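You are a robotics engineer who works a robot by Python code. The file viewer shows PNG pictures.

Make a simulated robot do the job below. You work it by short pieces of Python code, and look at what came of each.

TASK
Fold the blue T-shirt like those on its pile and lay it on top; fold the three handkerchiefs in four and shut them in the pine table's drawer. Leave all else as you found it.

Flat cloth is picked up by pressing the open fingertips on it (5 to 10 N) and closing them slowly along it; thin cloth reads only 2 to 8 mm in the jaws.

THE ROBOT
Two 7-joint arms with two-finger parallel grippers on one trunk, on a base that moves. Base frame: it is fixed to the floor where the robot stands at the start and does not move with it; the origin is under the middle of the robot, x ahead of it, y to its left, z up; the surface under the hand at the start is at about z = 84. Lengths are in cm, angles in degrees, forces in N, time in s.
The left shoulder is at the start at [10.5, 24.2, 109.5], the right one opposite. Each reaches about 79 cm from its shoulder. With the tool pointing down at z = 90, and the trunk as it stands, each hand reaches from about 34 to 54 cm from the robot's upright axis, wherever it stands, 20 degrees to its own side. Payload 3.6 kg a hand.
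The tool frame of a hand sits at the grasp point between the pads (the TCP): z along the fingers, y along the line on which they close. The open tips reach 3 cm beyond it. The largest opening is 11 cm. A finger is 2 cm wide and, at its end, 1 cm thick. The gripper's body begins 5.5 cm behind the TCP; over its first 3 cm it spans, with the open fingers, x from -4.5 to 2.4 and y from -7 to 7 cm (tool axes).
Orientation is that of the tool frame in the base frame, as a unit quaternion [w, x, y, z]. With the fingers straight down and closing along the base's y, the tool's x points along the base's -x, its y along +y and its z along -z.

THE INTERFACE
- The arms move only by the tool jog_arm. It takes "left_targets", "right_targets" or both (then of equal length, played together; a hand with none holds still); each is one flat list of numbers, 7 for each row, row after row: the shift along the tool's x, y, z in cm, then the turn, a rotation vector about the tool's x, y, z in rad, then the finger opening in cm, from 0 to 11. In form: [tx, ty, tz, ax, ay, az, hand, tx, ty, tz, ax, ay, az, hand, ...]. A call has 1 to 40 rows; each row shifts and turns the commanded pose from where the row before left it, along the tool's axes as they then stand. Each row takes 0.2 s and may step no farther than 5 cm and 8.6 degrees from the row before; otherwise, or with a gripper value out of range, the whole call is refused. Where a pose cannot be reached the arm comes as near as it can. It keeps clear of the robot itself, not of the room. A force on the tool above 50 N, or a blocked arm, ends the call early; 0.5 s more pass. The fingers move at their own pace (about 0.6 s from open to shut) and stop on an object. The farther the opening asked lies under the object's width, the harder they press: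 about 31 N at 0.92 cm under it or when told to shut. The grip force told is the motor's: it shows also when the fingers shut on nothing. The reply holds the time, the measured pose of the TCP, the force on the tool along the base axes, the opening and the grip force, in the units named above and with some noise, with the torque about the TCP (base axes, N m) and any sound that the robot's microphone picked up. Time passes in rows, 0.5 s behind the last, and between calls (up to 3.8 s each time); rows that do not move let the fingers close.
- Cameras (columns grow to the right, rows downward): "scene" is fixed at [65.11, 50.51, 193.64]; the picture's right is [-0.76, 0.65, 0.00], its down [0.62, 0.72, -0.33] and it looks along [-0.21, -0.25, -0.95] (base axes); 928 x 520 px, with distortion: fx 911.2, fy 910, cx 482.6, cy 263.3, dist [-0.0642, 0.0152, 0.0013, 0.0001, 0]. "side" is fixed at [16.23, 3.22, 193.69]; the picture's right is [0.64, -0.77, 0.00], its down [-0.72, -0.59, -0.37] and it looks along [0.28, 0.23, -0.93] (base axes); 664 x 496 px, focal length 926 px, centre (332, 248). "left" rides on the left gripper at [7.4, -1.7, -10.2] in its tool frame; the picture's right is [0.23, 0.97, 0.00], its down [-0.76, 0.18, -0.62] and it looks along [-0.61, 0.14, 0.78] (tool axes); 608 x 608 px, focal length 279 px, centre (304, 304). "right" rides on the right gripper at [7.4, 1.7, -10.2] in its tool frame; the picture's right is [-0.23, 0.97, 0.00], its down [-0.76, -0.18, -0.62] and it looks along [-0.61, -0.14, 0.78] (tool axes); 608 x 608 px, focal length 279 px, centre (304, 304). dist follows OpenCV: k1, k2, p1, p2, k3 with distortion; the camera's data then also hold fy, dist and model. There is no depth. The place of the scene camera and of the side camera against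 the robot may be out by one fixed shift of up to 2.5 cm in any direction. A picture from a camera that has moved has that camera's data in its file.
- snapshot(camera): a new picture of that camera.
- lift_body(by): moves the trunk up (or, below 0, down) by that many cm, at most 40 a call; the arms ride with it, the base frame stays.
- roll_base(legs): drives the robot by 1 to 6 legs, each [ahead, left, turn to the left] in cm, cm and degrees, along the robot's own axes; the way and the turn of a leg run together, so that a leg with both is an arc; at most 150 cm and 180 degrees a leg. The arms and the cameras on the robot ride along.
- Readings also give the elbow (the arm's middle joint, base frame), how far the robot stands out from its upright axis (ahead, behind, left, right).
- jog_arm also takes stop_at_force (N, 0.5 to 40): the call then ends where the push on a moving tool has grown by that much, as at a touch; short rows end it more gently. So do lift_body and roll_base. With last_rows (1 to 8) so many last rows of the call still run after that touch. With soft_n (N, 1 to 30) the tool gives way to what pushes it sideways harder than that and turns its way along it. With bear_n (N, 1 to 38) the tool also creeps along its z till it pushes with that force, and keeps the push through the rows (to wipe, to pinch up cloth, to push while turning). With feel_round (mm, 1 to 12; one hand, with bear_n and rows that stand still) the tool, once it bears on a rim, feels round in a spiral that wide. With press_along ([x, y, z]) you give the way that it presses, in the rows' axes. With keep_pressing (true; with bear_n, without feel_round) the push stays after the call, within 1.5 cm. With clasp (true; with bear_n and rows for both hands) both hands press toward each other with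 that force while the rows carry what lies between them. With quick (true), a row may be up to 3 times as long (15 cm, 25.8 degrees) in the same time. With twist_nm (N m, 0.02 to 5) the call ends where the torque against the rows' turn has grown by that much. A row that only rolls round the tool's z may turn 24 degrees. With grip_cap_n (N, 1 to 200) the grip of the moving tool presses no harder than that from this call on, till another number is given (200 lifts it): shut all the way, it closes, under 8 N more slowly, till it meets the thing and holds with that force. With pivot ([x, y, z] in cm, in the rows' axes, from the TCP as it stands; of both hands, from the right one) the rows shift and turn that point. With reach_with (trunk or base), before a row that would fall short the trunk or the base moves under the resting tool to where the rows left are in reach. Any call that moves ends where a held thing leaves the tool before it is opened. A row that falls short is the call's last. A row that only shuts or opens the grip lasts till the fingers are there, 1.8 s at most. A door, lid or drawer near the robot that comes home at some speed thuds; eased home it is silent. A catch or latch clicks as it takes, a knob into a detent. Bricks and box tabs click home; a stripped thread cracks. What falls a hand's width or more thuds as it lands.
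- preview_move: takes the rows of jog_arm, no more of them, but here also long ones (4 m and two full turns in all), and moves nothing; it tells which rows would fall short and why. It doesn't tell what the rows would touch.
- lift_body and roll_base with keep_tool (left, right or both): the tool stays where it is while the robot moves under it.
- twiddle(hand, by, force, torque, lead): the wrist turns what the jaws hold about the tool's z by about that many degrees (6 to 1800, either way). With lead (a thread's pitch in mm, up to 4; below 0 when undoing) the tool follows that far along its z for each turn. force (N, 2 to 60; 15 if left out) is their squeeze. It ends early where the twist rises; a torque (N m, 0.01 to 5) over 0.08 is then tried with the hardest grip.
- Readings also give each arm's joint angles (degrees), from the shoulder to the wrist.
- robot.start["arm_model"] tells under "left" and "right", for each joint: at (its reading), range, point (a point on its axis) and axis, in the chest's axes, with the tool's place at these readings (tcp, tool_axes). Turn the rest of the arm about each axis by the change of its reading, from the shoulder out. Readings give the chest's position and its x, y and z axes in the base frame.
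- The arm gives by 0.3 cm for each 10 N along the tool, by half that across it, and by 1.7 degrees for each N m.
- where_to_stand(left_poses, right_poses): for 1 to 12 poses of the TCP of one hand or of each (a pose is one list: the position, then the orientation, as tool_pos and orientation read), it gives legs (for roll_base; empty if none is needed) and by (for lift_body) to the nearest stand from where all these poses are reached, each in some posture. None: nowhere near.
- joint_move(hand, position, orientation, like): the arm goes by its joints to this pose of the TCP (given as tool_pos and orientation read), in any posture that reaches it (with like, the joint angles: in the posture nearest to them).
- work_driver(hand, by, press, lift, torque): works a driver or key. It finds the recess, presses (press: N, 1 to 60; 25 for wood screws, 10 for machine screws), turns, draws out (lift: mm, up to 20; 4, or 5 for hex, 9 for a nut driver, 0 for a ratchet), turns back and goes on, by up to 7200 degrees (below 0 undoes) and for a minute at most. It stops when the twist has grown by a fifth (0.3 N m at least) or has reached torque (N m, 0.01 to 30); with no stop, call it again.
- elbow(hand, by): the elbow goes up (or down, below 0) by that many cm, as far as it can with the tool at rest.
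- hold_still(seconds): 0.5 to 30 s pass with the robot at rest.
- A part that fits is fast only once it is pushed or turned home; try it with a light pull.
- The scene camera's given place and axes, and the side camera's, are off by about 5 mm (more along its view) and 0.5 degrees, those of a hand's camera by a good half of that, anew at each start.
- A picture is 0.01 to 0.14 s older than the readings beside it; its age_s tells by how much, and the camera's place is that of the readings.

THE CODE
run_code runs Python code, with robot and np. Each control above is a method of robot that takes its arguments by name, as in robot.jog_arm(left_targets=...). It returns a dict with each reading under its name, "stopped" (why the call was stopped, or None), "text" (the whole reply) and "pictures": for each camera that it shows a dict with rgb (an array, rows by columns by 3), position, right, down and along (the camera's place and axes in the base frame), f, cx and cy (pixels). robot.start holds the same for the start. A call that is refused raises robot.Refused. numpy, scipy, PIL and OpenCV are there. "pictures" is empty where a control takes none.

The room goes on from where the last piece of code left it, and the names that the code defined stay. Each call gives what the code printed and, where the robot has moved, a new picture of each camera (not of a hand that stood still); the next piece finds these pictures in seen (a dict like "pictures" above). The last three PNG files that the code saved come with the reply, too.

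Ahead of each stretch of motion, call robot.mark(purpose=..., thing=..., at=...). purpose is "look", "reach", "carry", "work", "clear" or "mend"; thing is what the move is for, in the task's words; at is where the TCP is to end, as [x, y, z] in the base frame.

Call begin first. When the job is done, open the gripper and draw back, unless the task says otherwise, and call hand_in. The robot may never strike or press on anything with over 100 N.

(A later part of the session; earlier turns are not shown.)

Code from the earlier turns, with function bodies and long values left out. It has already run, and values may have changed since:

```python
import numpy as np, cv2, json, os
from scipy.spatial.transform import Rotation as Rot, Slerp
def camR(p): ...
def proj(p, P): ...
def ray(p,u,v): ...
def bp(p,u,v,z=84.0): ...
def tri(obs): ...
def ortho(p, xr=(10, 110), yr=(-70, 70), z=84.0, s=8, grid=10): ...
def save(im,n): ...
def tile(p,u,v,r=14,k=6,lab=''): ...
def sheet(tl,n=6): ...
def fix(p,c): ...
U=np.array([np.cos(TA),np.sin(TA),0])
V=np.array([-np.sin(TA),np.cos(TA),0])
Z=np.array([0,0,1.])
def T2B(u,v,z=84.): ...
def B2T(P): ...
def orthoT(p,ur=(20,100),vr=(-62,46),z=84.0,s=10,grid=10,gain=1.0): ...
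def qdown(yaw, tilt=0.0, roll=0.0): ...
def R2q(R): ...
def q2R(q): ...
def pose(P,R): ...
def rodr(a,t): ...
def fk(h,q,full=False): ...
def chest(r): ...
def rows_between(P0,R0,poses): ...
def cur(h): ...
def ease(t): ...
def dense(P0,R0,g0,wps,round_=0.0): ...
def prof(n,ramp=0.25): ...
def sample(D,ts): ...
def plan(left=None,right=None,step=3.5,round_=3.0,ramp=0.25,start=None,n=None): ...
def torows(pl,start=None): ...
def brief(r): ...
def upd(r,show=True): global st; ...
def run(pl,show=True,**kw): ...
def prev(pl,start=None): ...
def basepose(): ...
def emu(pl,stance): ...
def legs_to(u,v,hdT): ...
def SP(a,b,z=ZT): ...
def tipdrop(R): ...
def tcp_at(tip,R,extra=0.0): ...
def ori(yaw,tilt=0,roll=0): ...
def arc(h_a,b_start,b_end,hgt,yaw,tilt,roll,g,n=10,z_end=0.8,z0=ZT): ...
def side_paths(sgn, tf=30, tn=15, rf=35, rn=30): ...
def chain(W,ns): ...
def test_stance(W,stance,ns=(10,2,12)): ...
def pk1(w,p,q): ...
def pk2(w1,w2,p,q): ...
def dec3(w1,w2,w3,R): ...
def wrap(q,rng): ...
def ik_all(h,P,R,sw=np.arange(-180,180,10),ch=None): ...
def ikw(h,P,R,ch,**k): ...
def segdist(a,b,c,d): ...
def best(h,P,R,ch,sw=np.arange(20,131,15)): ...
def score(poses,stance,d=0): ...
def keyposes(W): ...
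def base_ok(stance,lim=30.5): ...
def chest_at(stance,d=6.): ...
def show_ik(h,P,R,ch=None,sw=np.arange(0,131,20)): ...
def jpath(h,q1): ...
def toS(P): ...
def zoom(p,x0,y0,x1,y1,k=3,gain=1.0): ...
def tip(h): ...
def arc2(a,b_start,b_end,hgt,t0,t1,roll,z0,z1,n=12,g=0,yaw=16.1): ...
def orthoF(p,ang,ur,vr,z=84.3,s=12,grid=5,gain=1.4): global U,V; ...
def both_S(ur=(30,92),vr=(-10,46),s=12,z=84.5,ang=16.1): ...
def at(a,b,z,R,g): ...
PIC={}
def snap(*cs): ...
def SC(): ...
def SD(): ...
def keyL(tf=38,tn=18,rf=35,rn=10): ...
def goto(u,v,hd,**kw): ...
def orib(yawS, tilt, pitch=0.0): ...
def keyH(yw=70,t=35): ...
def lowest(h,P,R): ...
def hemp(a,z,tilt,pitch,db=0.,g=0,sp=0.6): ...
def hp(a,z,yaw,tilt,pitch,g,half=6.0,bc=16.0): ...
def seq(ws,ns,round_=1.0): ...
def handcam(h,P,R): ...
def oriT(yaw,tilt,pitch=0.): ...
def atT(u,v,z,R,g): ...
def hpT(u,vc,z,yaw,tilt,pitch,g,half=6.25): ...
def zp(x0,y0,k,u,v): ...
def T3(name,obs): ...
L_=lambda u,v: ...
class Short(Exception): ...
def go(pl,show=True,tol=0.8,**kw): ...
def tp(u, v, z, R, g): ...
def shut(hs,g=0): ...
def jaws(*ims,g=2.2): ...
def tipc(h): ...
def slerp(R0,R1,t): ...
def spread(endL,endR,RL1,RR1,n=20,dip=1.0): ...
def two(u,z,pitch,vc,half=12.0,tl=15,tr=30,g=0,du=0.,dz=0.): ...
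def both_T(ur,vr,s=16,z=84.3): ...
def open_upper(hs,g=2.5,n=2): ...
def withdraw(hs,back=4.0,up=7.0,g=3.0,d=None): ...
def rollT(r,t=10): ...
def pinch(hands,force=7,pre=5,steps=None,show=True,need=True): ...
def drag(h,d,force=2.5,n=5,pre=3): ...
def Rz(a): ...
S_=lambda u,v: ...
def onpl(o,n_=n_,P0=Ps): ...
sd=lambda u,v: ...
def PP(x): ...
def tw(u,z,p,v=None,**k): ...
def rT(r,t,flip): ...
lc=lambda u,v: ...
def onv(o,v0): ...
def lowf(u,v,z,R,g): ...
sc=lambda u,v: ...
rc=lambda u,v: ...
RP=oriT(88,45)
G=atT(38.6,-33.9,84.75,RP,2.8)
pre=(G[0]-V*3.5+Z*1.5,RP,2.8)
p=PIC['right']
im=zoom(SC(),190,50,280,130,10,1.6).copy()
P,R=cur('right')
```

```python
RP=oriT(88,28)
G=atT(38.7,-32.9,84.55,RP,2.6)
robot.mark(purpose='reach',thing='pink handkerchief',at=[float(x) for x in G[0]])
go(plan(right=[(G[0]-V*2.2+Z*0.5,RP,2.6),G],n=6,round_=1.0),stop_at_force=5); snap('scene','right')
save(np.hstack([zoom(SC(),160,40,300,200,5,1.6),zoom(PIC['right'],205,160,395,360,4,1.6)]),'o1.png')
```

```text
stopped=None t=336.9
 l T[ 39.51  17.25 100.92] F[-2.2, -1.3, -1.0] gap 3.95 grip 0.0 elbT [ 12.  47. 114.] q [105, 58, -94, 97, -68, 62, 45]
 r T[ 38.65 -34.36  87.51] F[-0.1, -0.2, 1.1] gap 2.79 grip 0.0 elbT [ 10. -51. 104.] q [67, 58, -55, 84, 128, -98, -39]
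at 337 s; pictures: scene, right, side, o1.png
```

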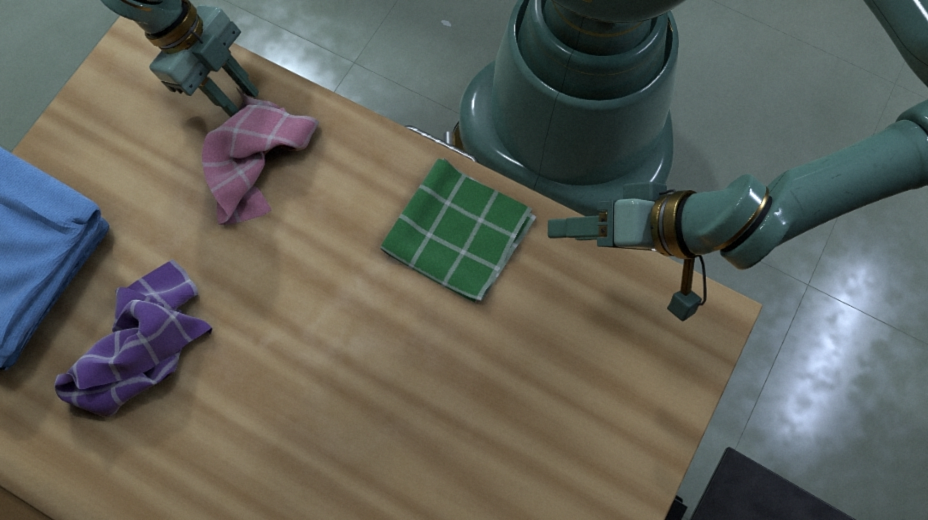

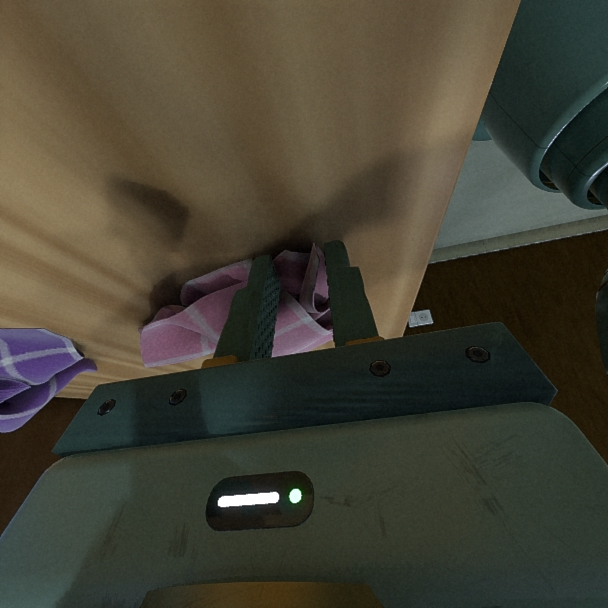

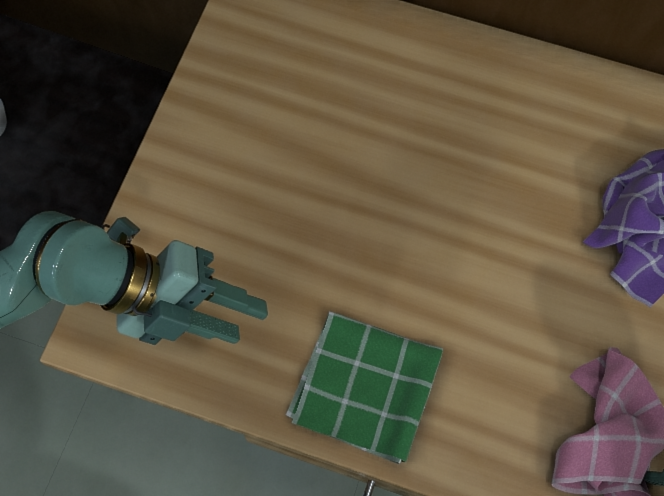

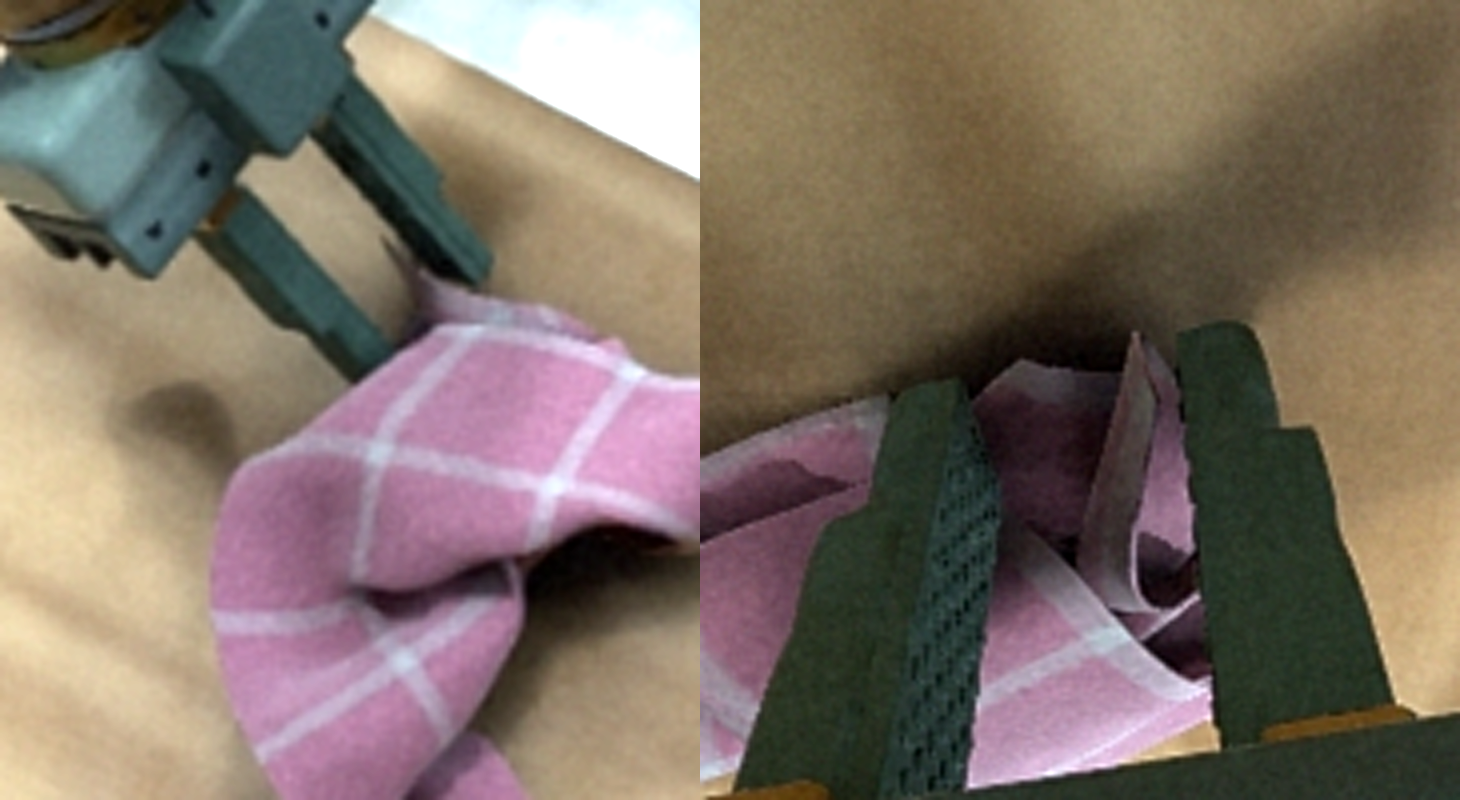

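```python
P,R=cur('right')
go({'right':[(P-U*0.25,R,1.5),(P-U*0.4,R,0)]},show=False); r=shut(['right'])
if r['right_finger_gap']<0.08: raise Short('empty')
robot.mark(purpose='carry',thing='pink handkerchief',at=[float(x) for x in T2B(40,-22,130)])
P,R=cur('right')
go(plan(right=[(P+Z*9+V*0.5,R,0)],n=5)); snap('scene','right')
save(np.hstack([zoom(SC(),130,0,330,230,4,1.6),zoom(PIC['right'],190,110,420,340,4,1.6)]),'o1.png')
```

```text
stopped=None t=338.0
 l T[ 39.51  17.25 100.93] F[-2.2, -1.2, -1.0] gap 3.95 grip 0.0 elbT [ 12.  47. 114.] q [105, 58, -94, 97, -68, 62, 45]
 r T[ 38.26 -34.33  87.6 ] F[-0.2, -0.3, 0.8] gap 0.18 grip 30.9 elbT [ 10. -51. 104.] q [67, 58, -55, 85, 128, -98, -38]
stopped=None t=339.4
 l T[ 39.51  17.25 100.92] F[-2.1, -1.2, -1.1] gap 3.95 grip 0.0 elbT [ 12.  47. 114.] q [105, 58, -94, 97, -68, 62, 45]
 r T[ 38.26 -33.85  96.53] F[0.0, -0.1, 0.8] gap 0.18 grip 30.9 elbT [ 11. -52. 108.] q [78, 60, -56, 88, 137, -109, -26]
at 339 s; pictures: scene, right, side, o1.png
```

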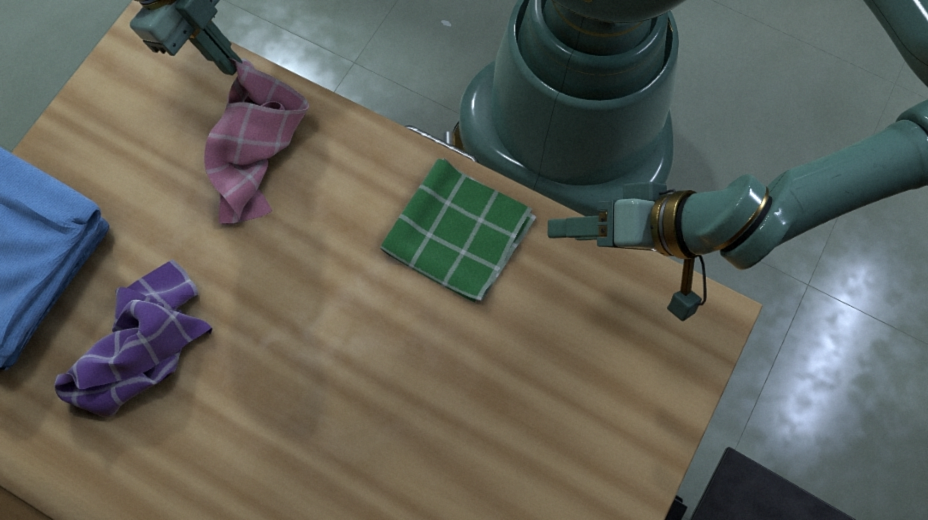

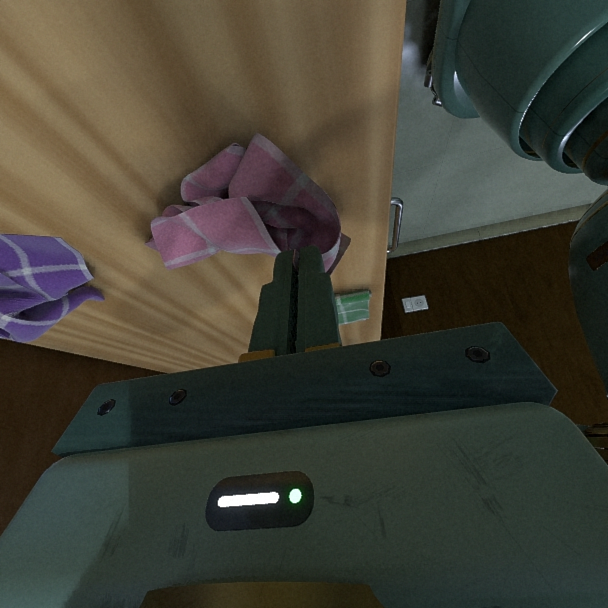

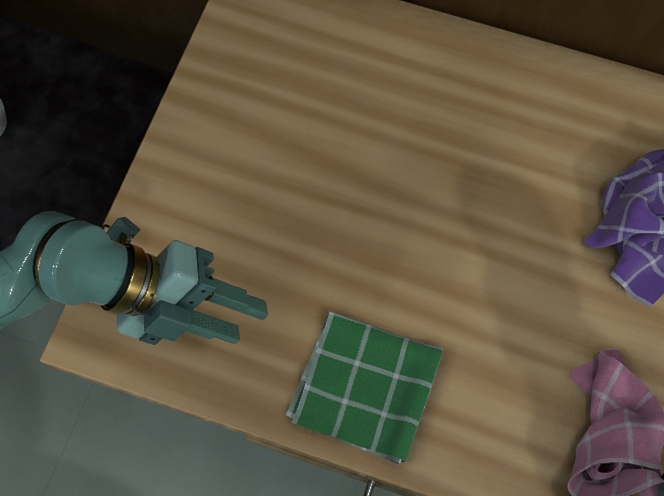

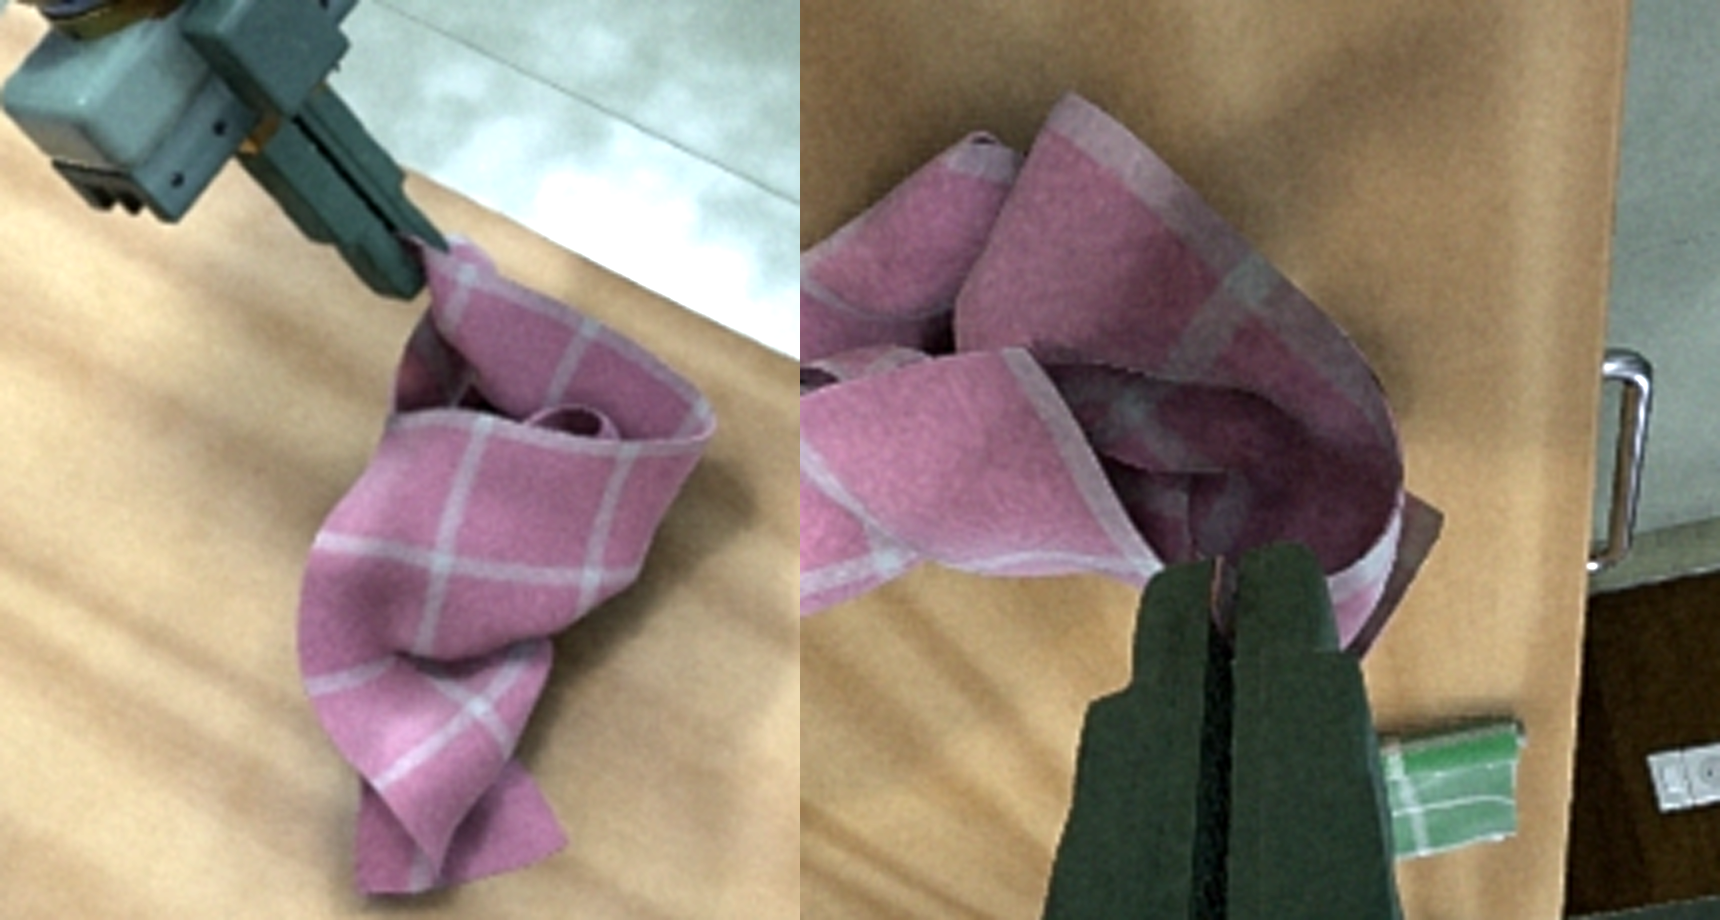

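```python
RH=oriT(90,25,15)
wr=[tp(40,-29,112,oriT(88,28,8),0),tp(39,-25,126,RH,0),tp(35.2,-12,128,RH,0)]
wl=[tp(35.2,12,104,oriT(-90,60),4.5)]
pl=plan(left=wl,right=wr,n=18); print(prev(pl))
go(pl,show=False); goto(-8.8,18.5,0); robot.hold_still(seconds=1.0); snap('scene','side','left','right')
save(PIC['scene']['rgb'],'o1.png'); save(PIC['side']['rgb'],'o2.png'); save(np.hstack([zoom(PIC['left'],0,0,608,608,1,1.5),zoom(PIC['right'],0,0,608,608,1,1.8)]),'o3.png')
```

```text
every row is in reach
base [-8.8 18.4  0. ] 0.3 None
at 349 s; pictures: scene, right, left, side, o1.png, o2.png, o3.png
```

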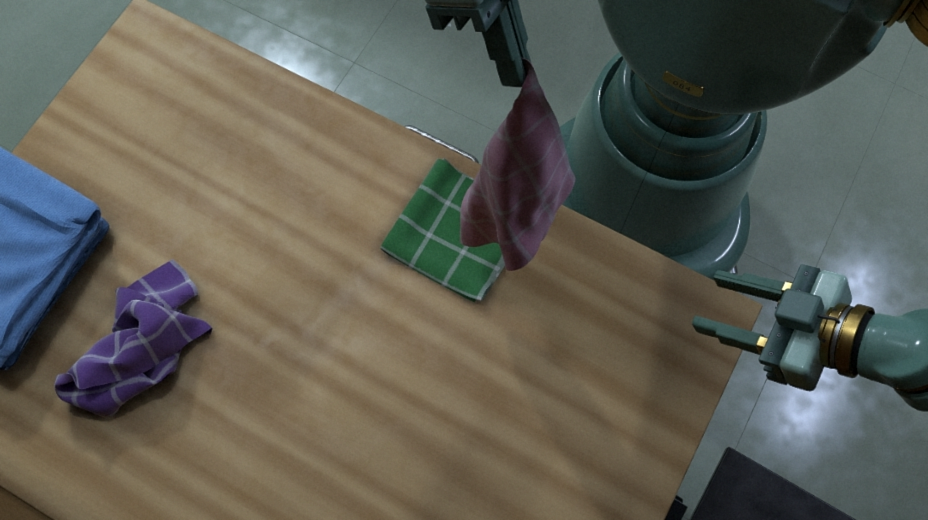

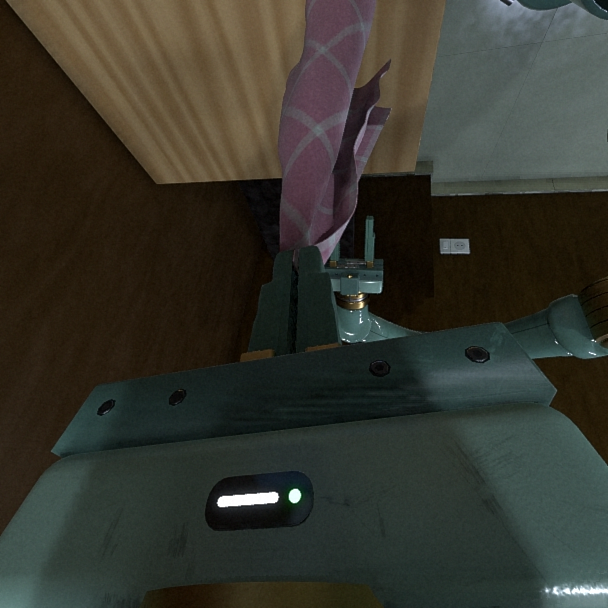

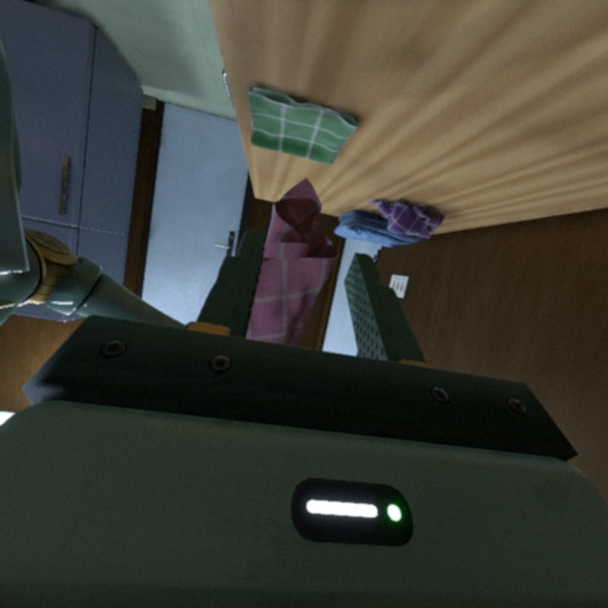

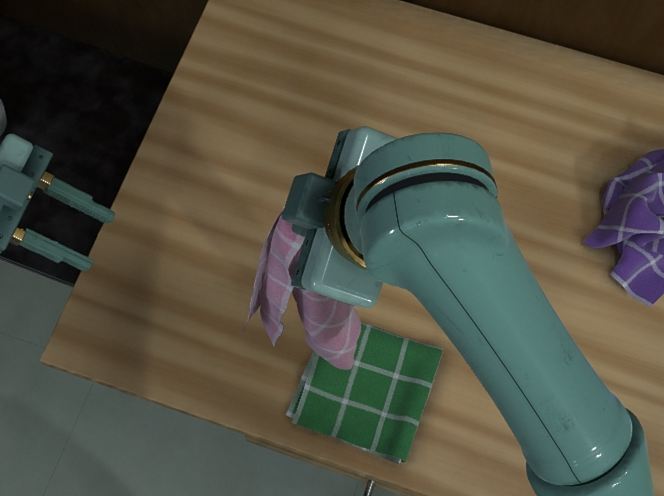

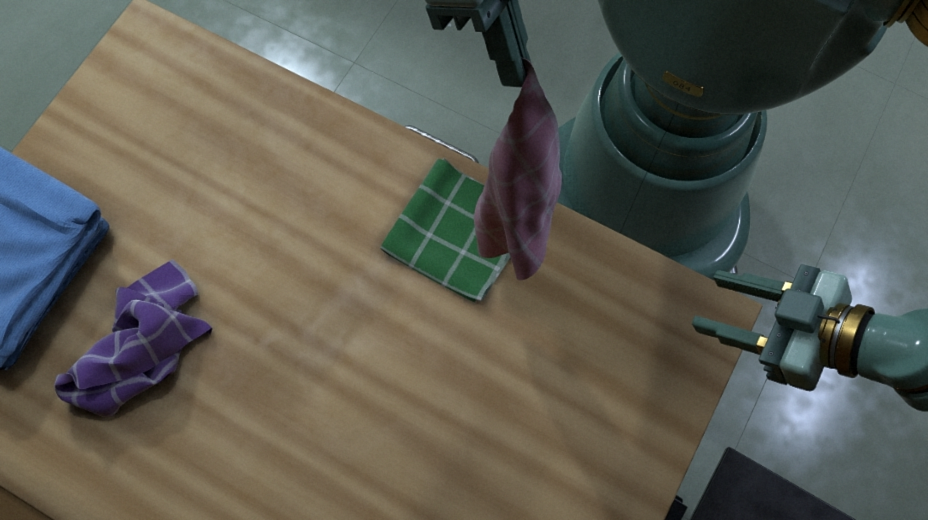

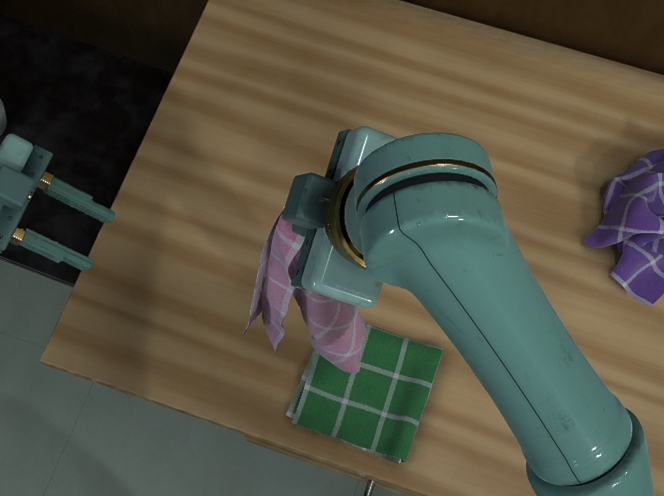

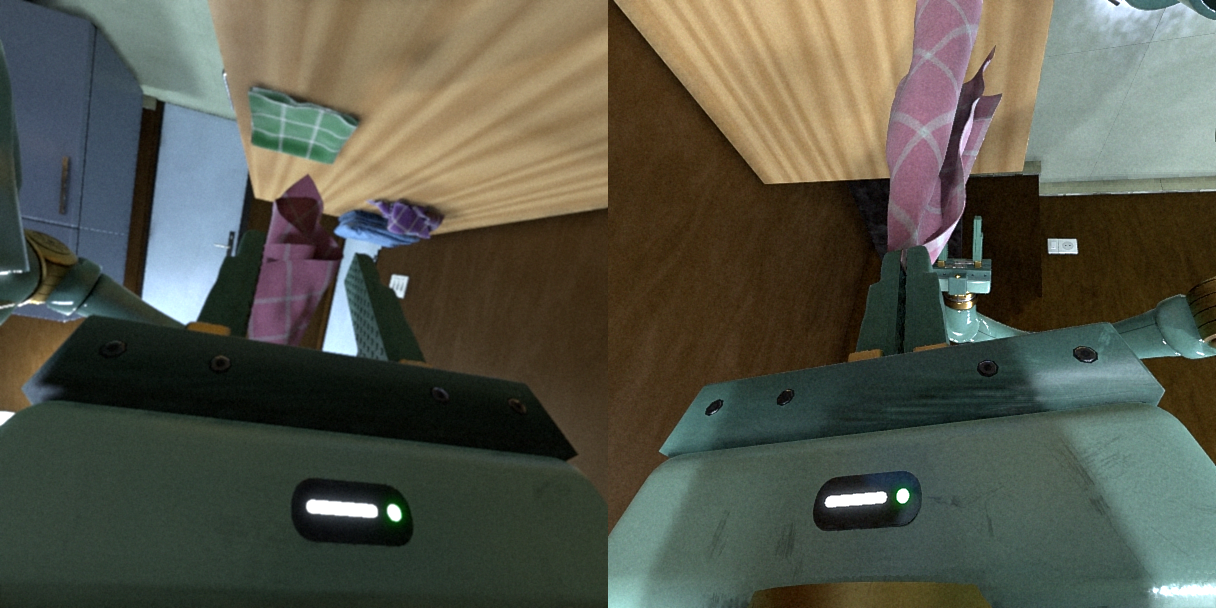

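```python
snap('side','left','right')
save(np.hstack([zoom(SD(),225,200,325,370,5,1.5),zoom(PIC['right'],310,30,410,200,5,1.6),zoom(PIC['left'],240,170,340,340,5,2.2)]),'o1.png')
```

```text
at 352 s; pictures: o1.png
```

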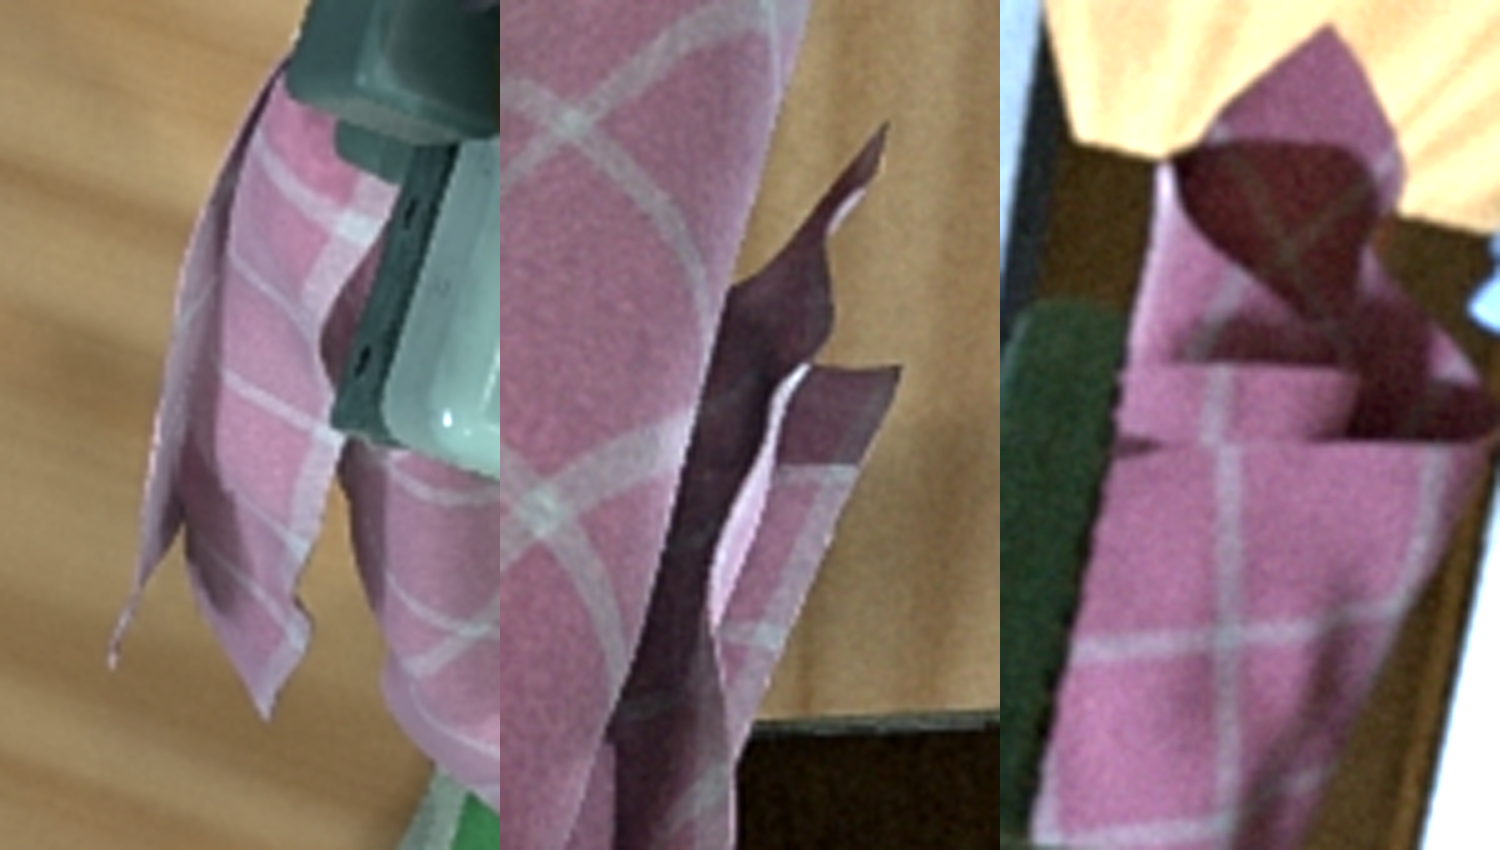

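```python
sd=lambda u,v:(SD(),)+zp(225,200,5,u,v); rc=lambda u,v:(PIC['right'],)+zp(310,30,5,u-500,v)
a=T3('outer',[sd(112,665),rc(902,367)]); b=T3('inner',[sd(267,720),rc(888,122)])
R0=tipc('right'); RR0=cur('right')[1]
for ang,pos in [(-70,(40,9,128)),(-60,(40,9,128)),(-70,(43,9,128)),(-70,(42,6,128))]:
    Q=Rz(ang); c=T2B(*pos)+Q@(T2B(*a)-R0)
    pl=plan(right=[tp(*pos,Q@RR0,0)],left=[(c-13*oriT(-80,62)[:,2],oriT(-80,62),3.5)],n=12); t=prev(pl); print(ang,pos,B2T(c).round(1),t[:150])
    if t.startswith('every'): break
robot.mark(purpose='reach',thing='pink handkerchief',at=[float(x) for x in c])
go(pl); robot.hold_still(seconds=1.0); snap('scene','side','left')
save(np.hstack([zoom(SC(),470,150,670,330,4,2.2),zoom(SD(),160,180,340,360,4,1.5)]),'o1.png'); save(zoom(PIC['left'],195,130,415,360,4,2.2),'o2.png')
```

```text
outer [ 37.8  13.7 105. ] [0.14 0.14]
inner [ 38.3  10.8 102.2] [0.09 0.09]
-70 (40, 9, 128) [ 43.8  14.8 105. ] every row is in reach
stopped=None t=355.1
 l T[ 41.71  26.03 111.19] F[-2.5, -1.3, -1.1] gap 3.65 grip 0.0 elbT [ 21.  65. 118.] q [116, 52, -95, 110, -57, 44, 130]
 r T[ 38.51   9.14 130.69] F[0.8, -0.5, -0.6] gap 0.18 grip 31.2 elbT [ 18. -14. 138.] q [156, 21, -98, 86, 154, -120, 81]
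at 356 s; pictures: scene, right, left, side, o1.png, o2.png
```

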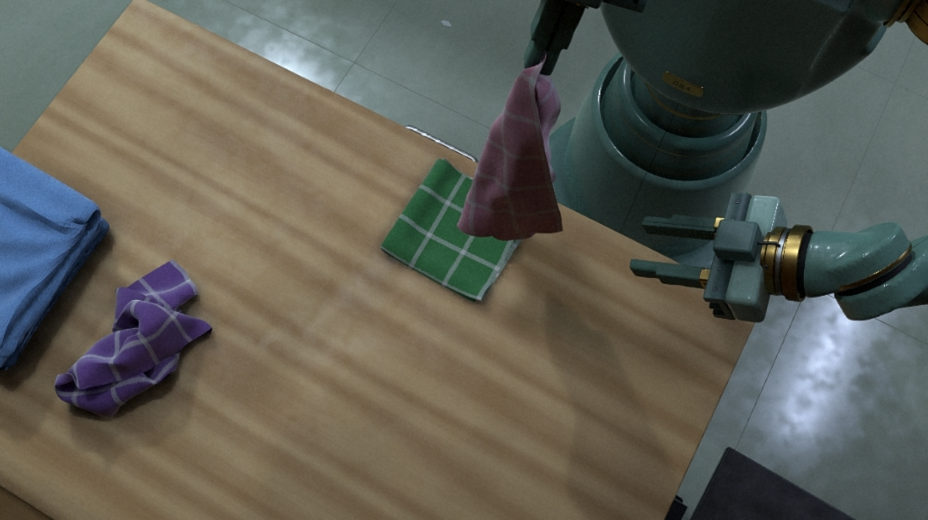

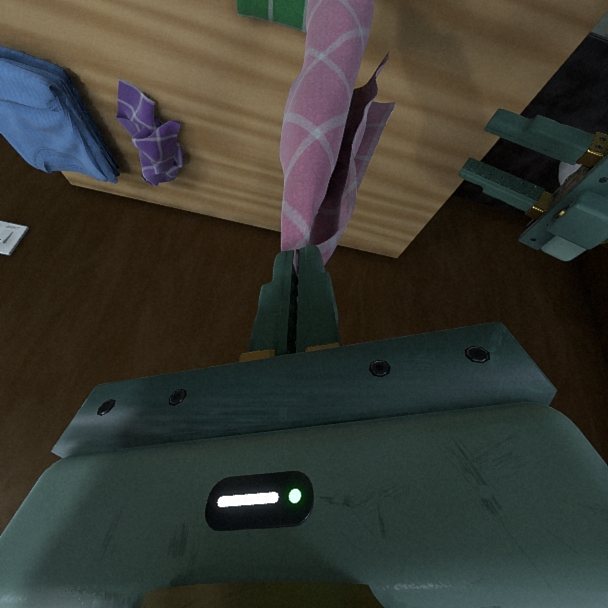

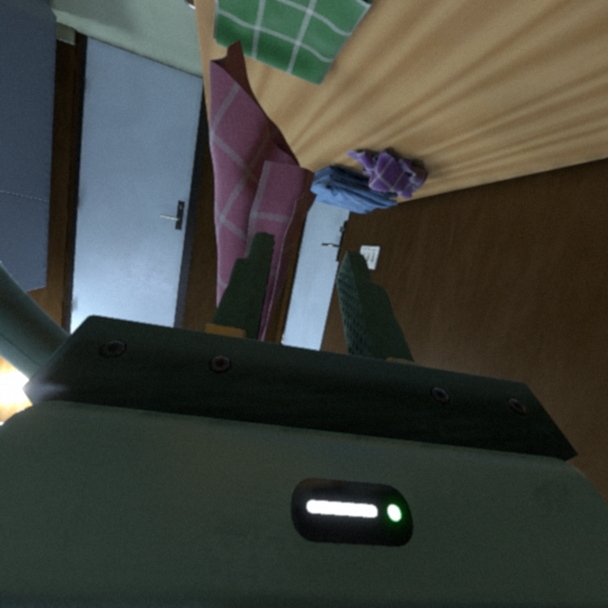

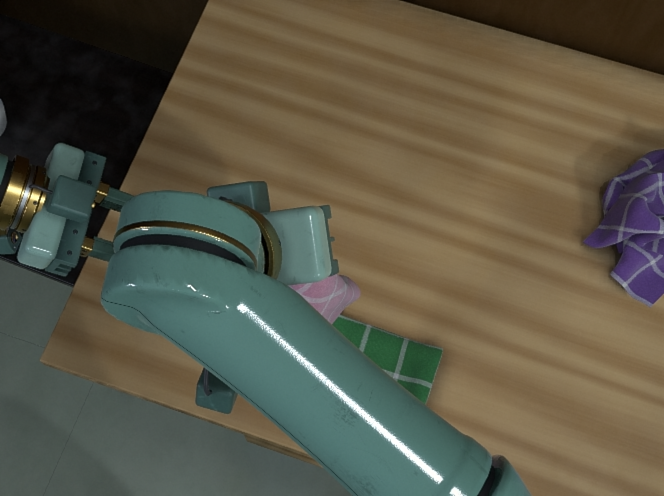

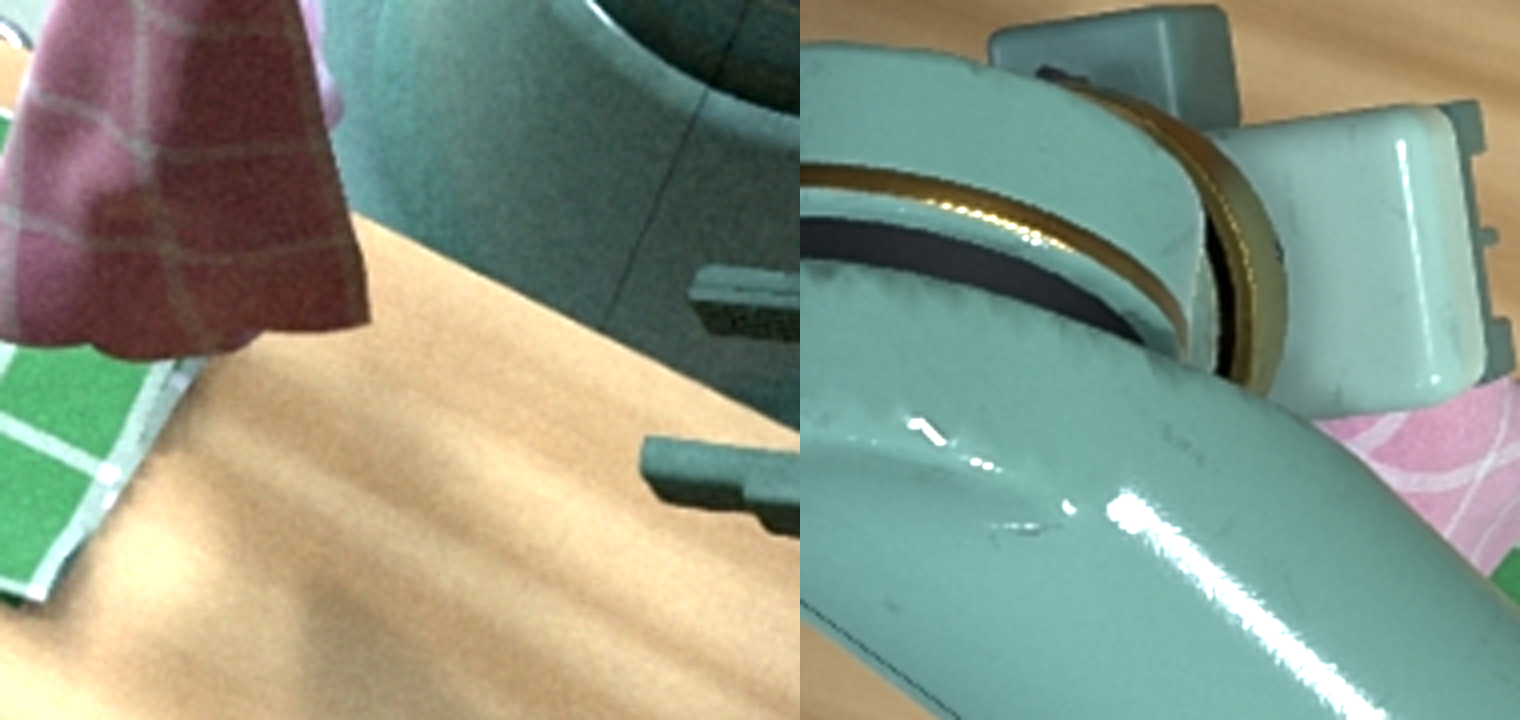

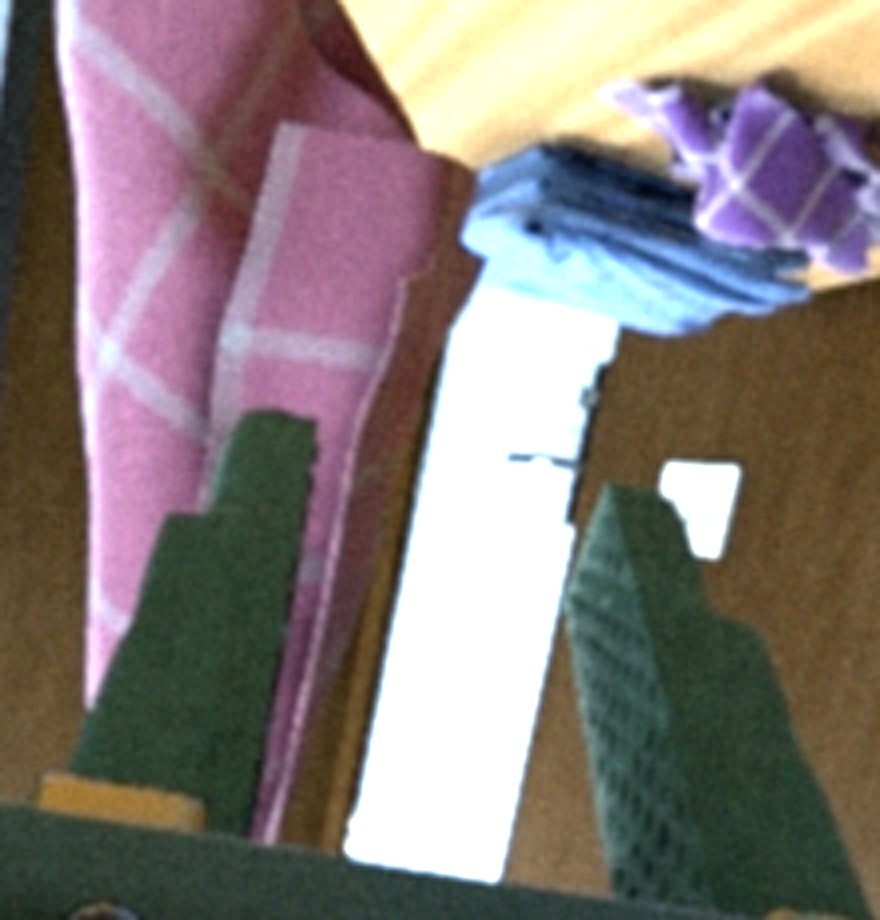

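```python
snap('scene','left','right')
save(np.hstack([zoom(SC(),490,130,590,260,5,2.2),zoom(PIC['right'],320,40,420,170,5,1.6),zoom(PIC['left'],240,140,340,270,5,2.2)]),'o1.png')
```

```text
at 356 s; pictures: o1.png
```

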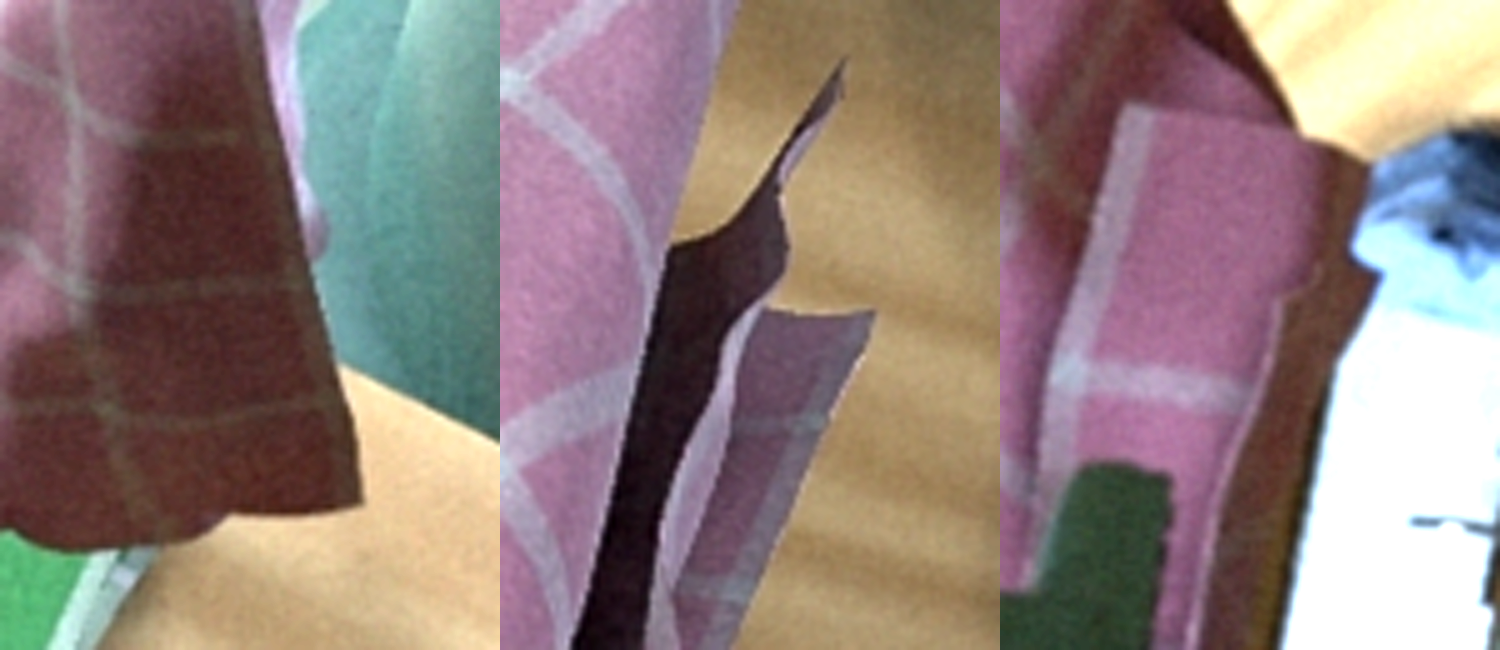

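```python
sc=lambda u,v:(SC(),)+zp(490,130,5,u,v); rc=lambda u,v:(PIC['right'],)+zp(320,40,5,u-500,v); lc=lambda u,v:(PIC['left'],)+zp(240,140,5,u-1000,v)
a=T3('outer',[sc(363,504),rc(876,310),lc(1281,297)]); T3('outer hands',[rc(876,310),lc(1281,297)]); T3('outer sc l',[sc(363,504),lc(1281,297)])
T3('up1',[sc(343,403),rc(828,416),lc(1233,470)]); T3('up1',[sc(343,403),rc(828,416)])
T3('low1',[sc(290,513),rc(822,314)]); T3('low2',[sc(228,513),rc(770,308)])
T3('inner',[rc(847,57),lc(1125,101)]); T3('inner up1',[rc(783,190),lc(1055,368)])
```

```text
outer [ 43.1  15.2 105.4] [0.26 0.45 0.31]
outer hands [ 43.2  15.  105.4] [0.35 0.35]
outer sc l [ 42.9  15.4 105.2] [0.06 0.06]
up1 [ 43.   14.3 108.5] [0.51 0.77 0.59]
up1 [ 43.   14.3 109.8] [0.28 0.28]
low1 [ 43.9  14.1 105.3] [0.07 0.07]
low2 [ 44.3  13.  104.9] [0.04 0.04]
inner [ 40.5  13.2 102.7] [0.44 0.44]
inner up1 [ 40.4  12.2 107.1] [0.71 0.71]
at 356 s; pictures: none, as the robot has not moved
```

```python
G=T2B(44.1,13.0,106.2); RL=oriT(-64,76); d=RL[:,2]
wl=[(G-9*d,RL,3.0),(G-3*d,RL,3.0)]
rest=[tw(36,114.5,10,20)[0],tw(26,107,10)[0],tw(44,102.5,10)[0],tw(58.8,89,10)[0],tw(53,94,20)[0],tw(46,90.5,42)[0],tw(43,86,50)[0]]
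print(prev(plan(left=wl+rest,n=40)))
show_ik('left',G-3*d,RL)
```

```text
left hand would fall short: row 37, 38, 39, 40 (row 37: joint 5 at its end (1 is at the shoulder); short by 0.4 cm and 1.0 degrees; another posture of the arm reaches the last pose; with reach_with the robot looks for a place from which the rows are in reach)
  left 40 [139, 22, -139, 117, 119, 33, -19] m 8 elb [ 25.  52. 130.]
  left 60 [125, 32, -121, 117, -24, -19, 138] m 26 elb [ 26.  57. 123.]
  left 60 [125, 32, -121, 117, 147, 19, -51] m 17 elb [ 26.  57. 123.]
  left 80 [106, 38, -99, 117, 32, -18, 71] m 27 elb [ 26.  60. 115.]
  left 80 [106, 38, -99, 117, -157, 18, -119] m 7 elb [ 26.  60. 115.]
  left 100 [86, 37, -75, 117, 61, -32, 38] m 27 elb [ 26.  59. 107.]
  left 100 [86, 37, -75, 117, -136, 32, -159] m 13 elb [ 26.  59. 107.]
  left 120 [68, 30, -54, 117, 70, -49, 25] m 27 elb [24. 56. 99.]
at 356 s; pictures: scene, side
```

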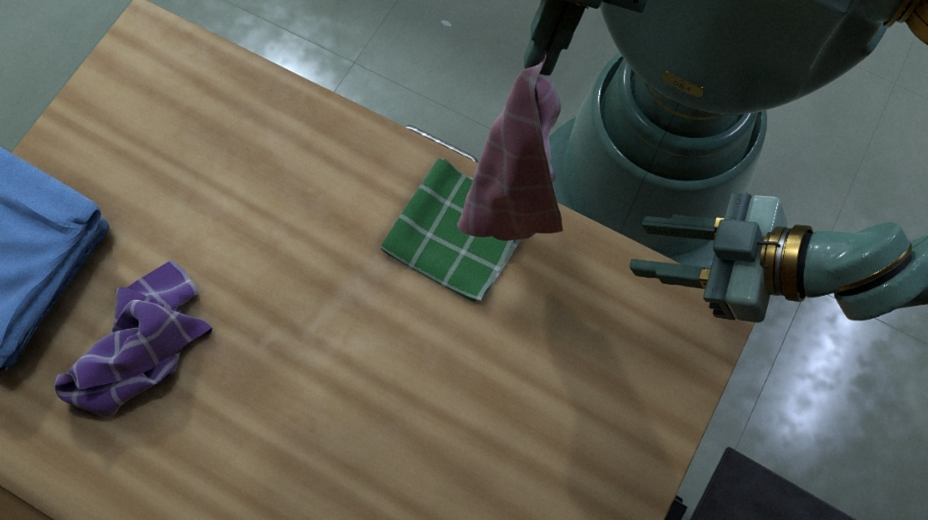

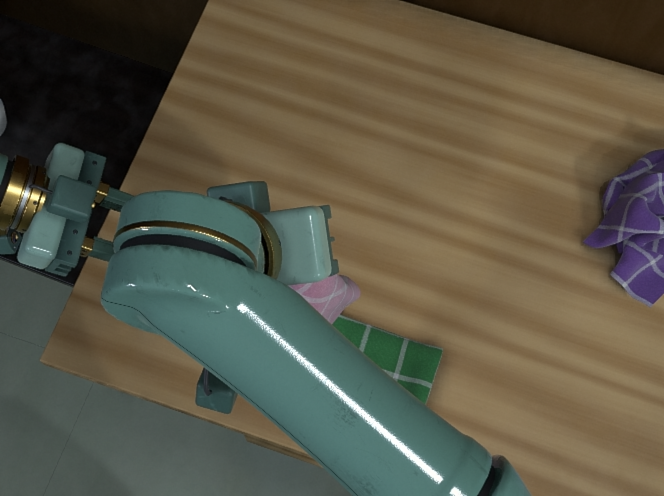

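```python
def R2q(R):
    q=Rot.from_matrix(R).as_quat(); return [float(q[3]),float(q[0]),float(q[1]),float(q[2])]
robot.mark(purpose='reach',thing='pink handkerchief',at=[float(x) for x in G-3*d])
r=upd(robot.joint_move(hand='left',position=[float(x) for x in G-11*d],orientation=R2q(RL),like=[90,42,-80,115,55,-30,40]))
print(prev(plan(left=wl[1:]+rest,n=40)))
go(plan(left=[(G-3*d,RL,3.0)],n=6)); snap('scene','left','right')
save(np.hstack([zoom(SC(),500,160,650,290,4,2.2),zoom(PIC['right'],320,40,470,170,4,1.5)]),'o1.png'); save(zoom(PIC['left'],195,130,415,360,4,2.2),'o2.png')
```

```text
stopped=None t=359.2
 l T[ 39.44  22.58 108.84] F[-2.7, -1.4, -1.1] gap 3.65 grip 0.1 elbT [ 21.  66. 111.] q [94, 53, -80, 129, 67, -26, 36]
 r T[ 38.48   9.14 130.7 ] F[0.6, -0.8, -0.4] gap 0.18 grip 30.9 elbT [ 18. -14. 138.] q [156, 21, -98, 86, 154, -120, 81]
every row is in reach
stopped=None t=360.9
 l T[ 42.82  15.56 106.94] F[-2.8, -1.2, -1.5] gap 3.05 grip 0.1 elbT [ 26.  59. 108.] q [89, 38, -79, 117, 59, -30, 40]
 r T[ 38.5    9.13 130.69] F[0.5, -0.7, -0.8] gap 0.18 grip 31.1 elbT [ 18. -14. 138.] q [156, 21, -98, 86, 154, -120, 81]
at 361 s; pictures: scene, left, side, o1.png, o2.png
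```

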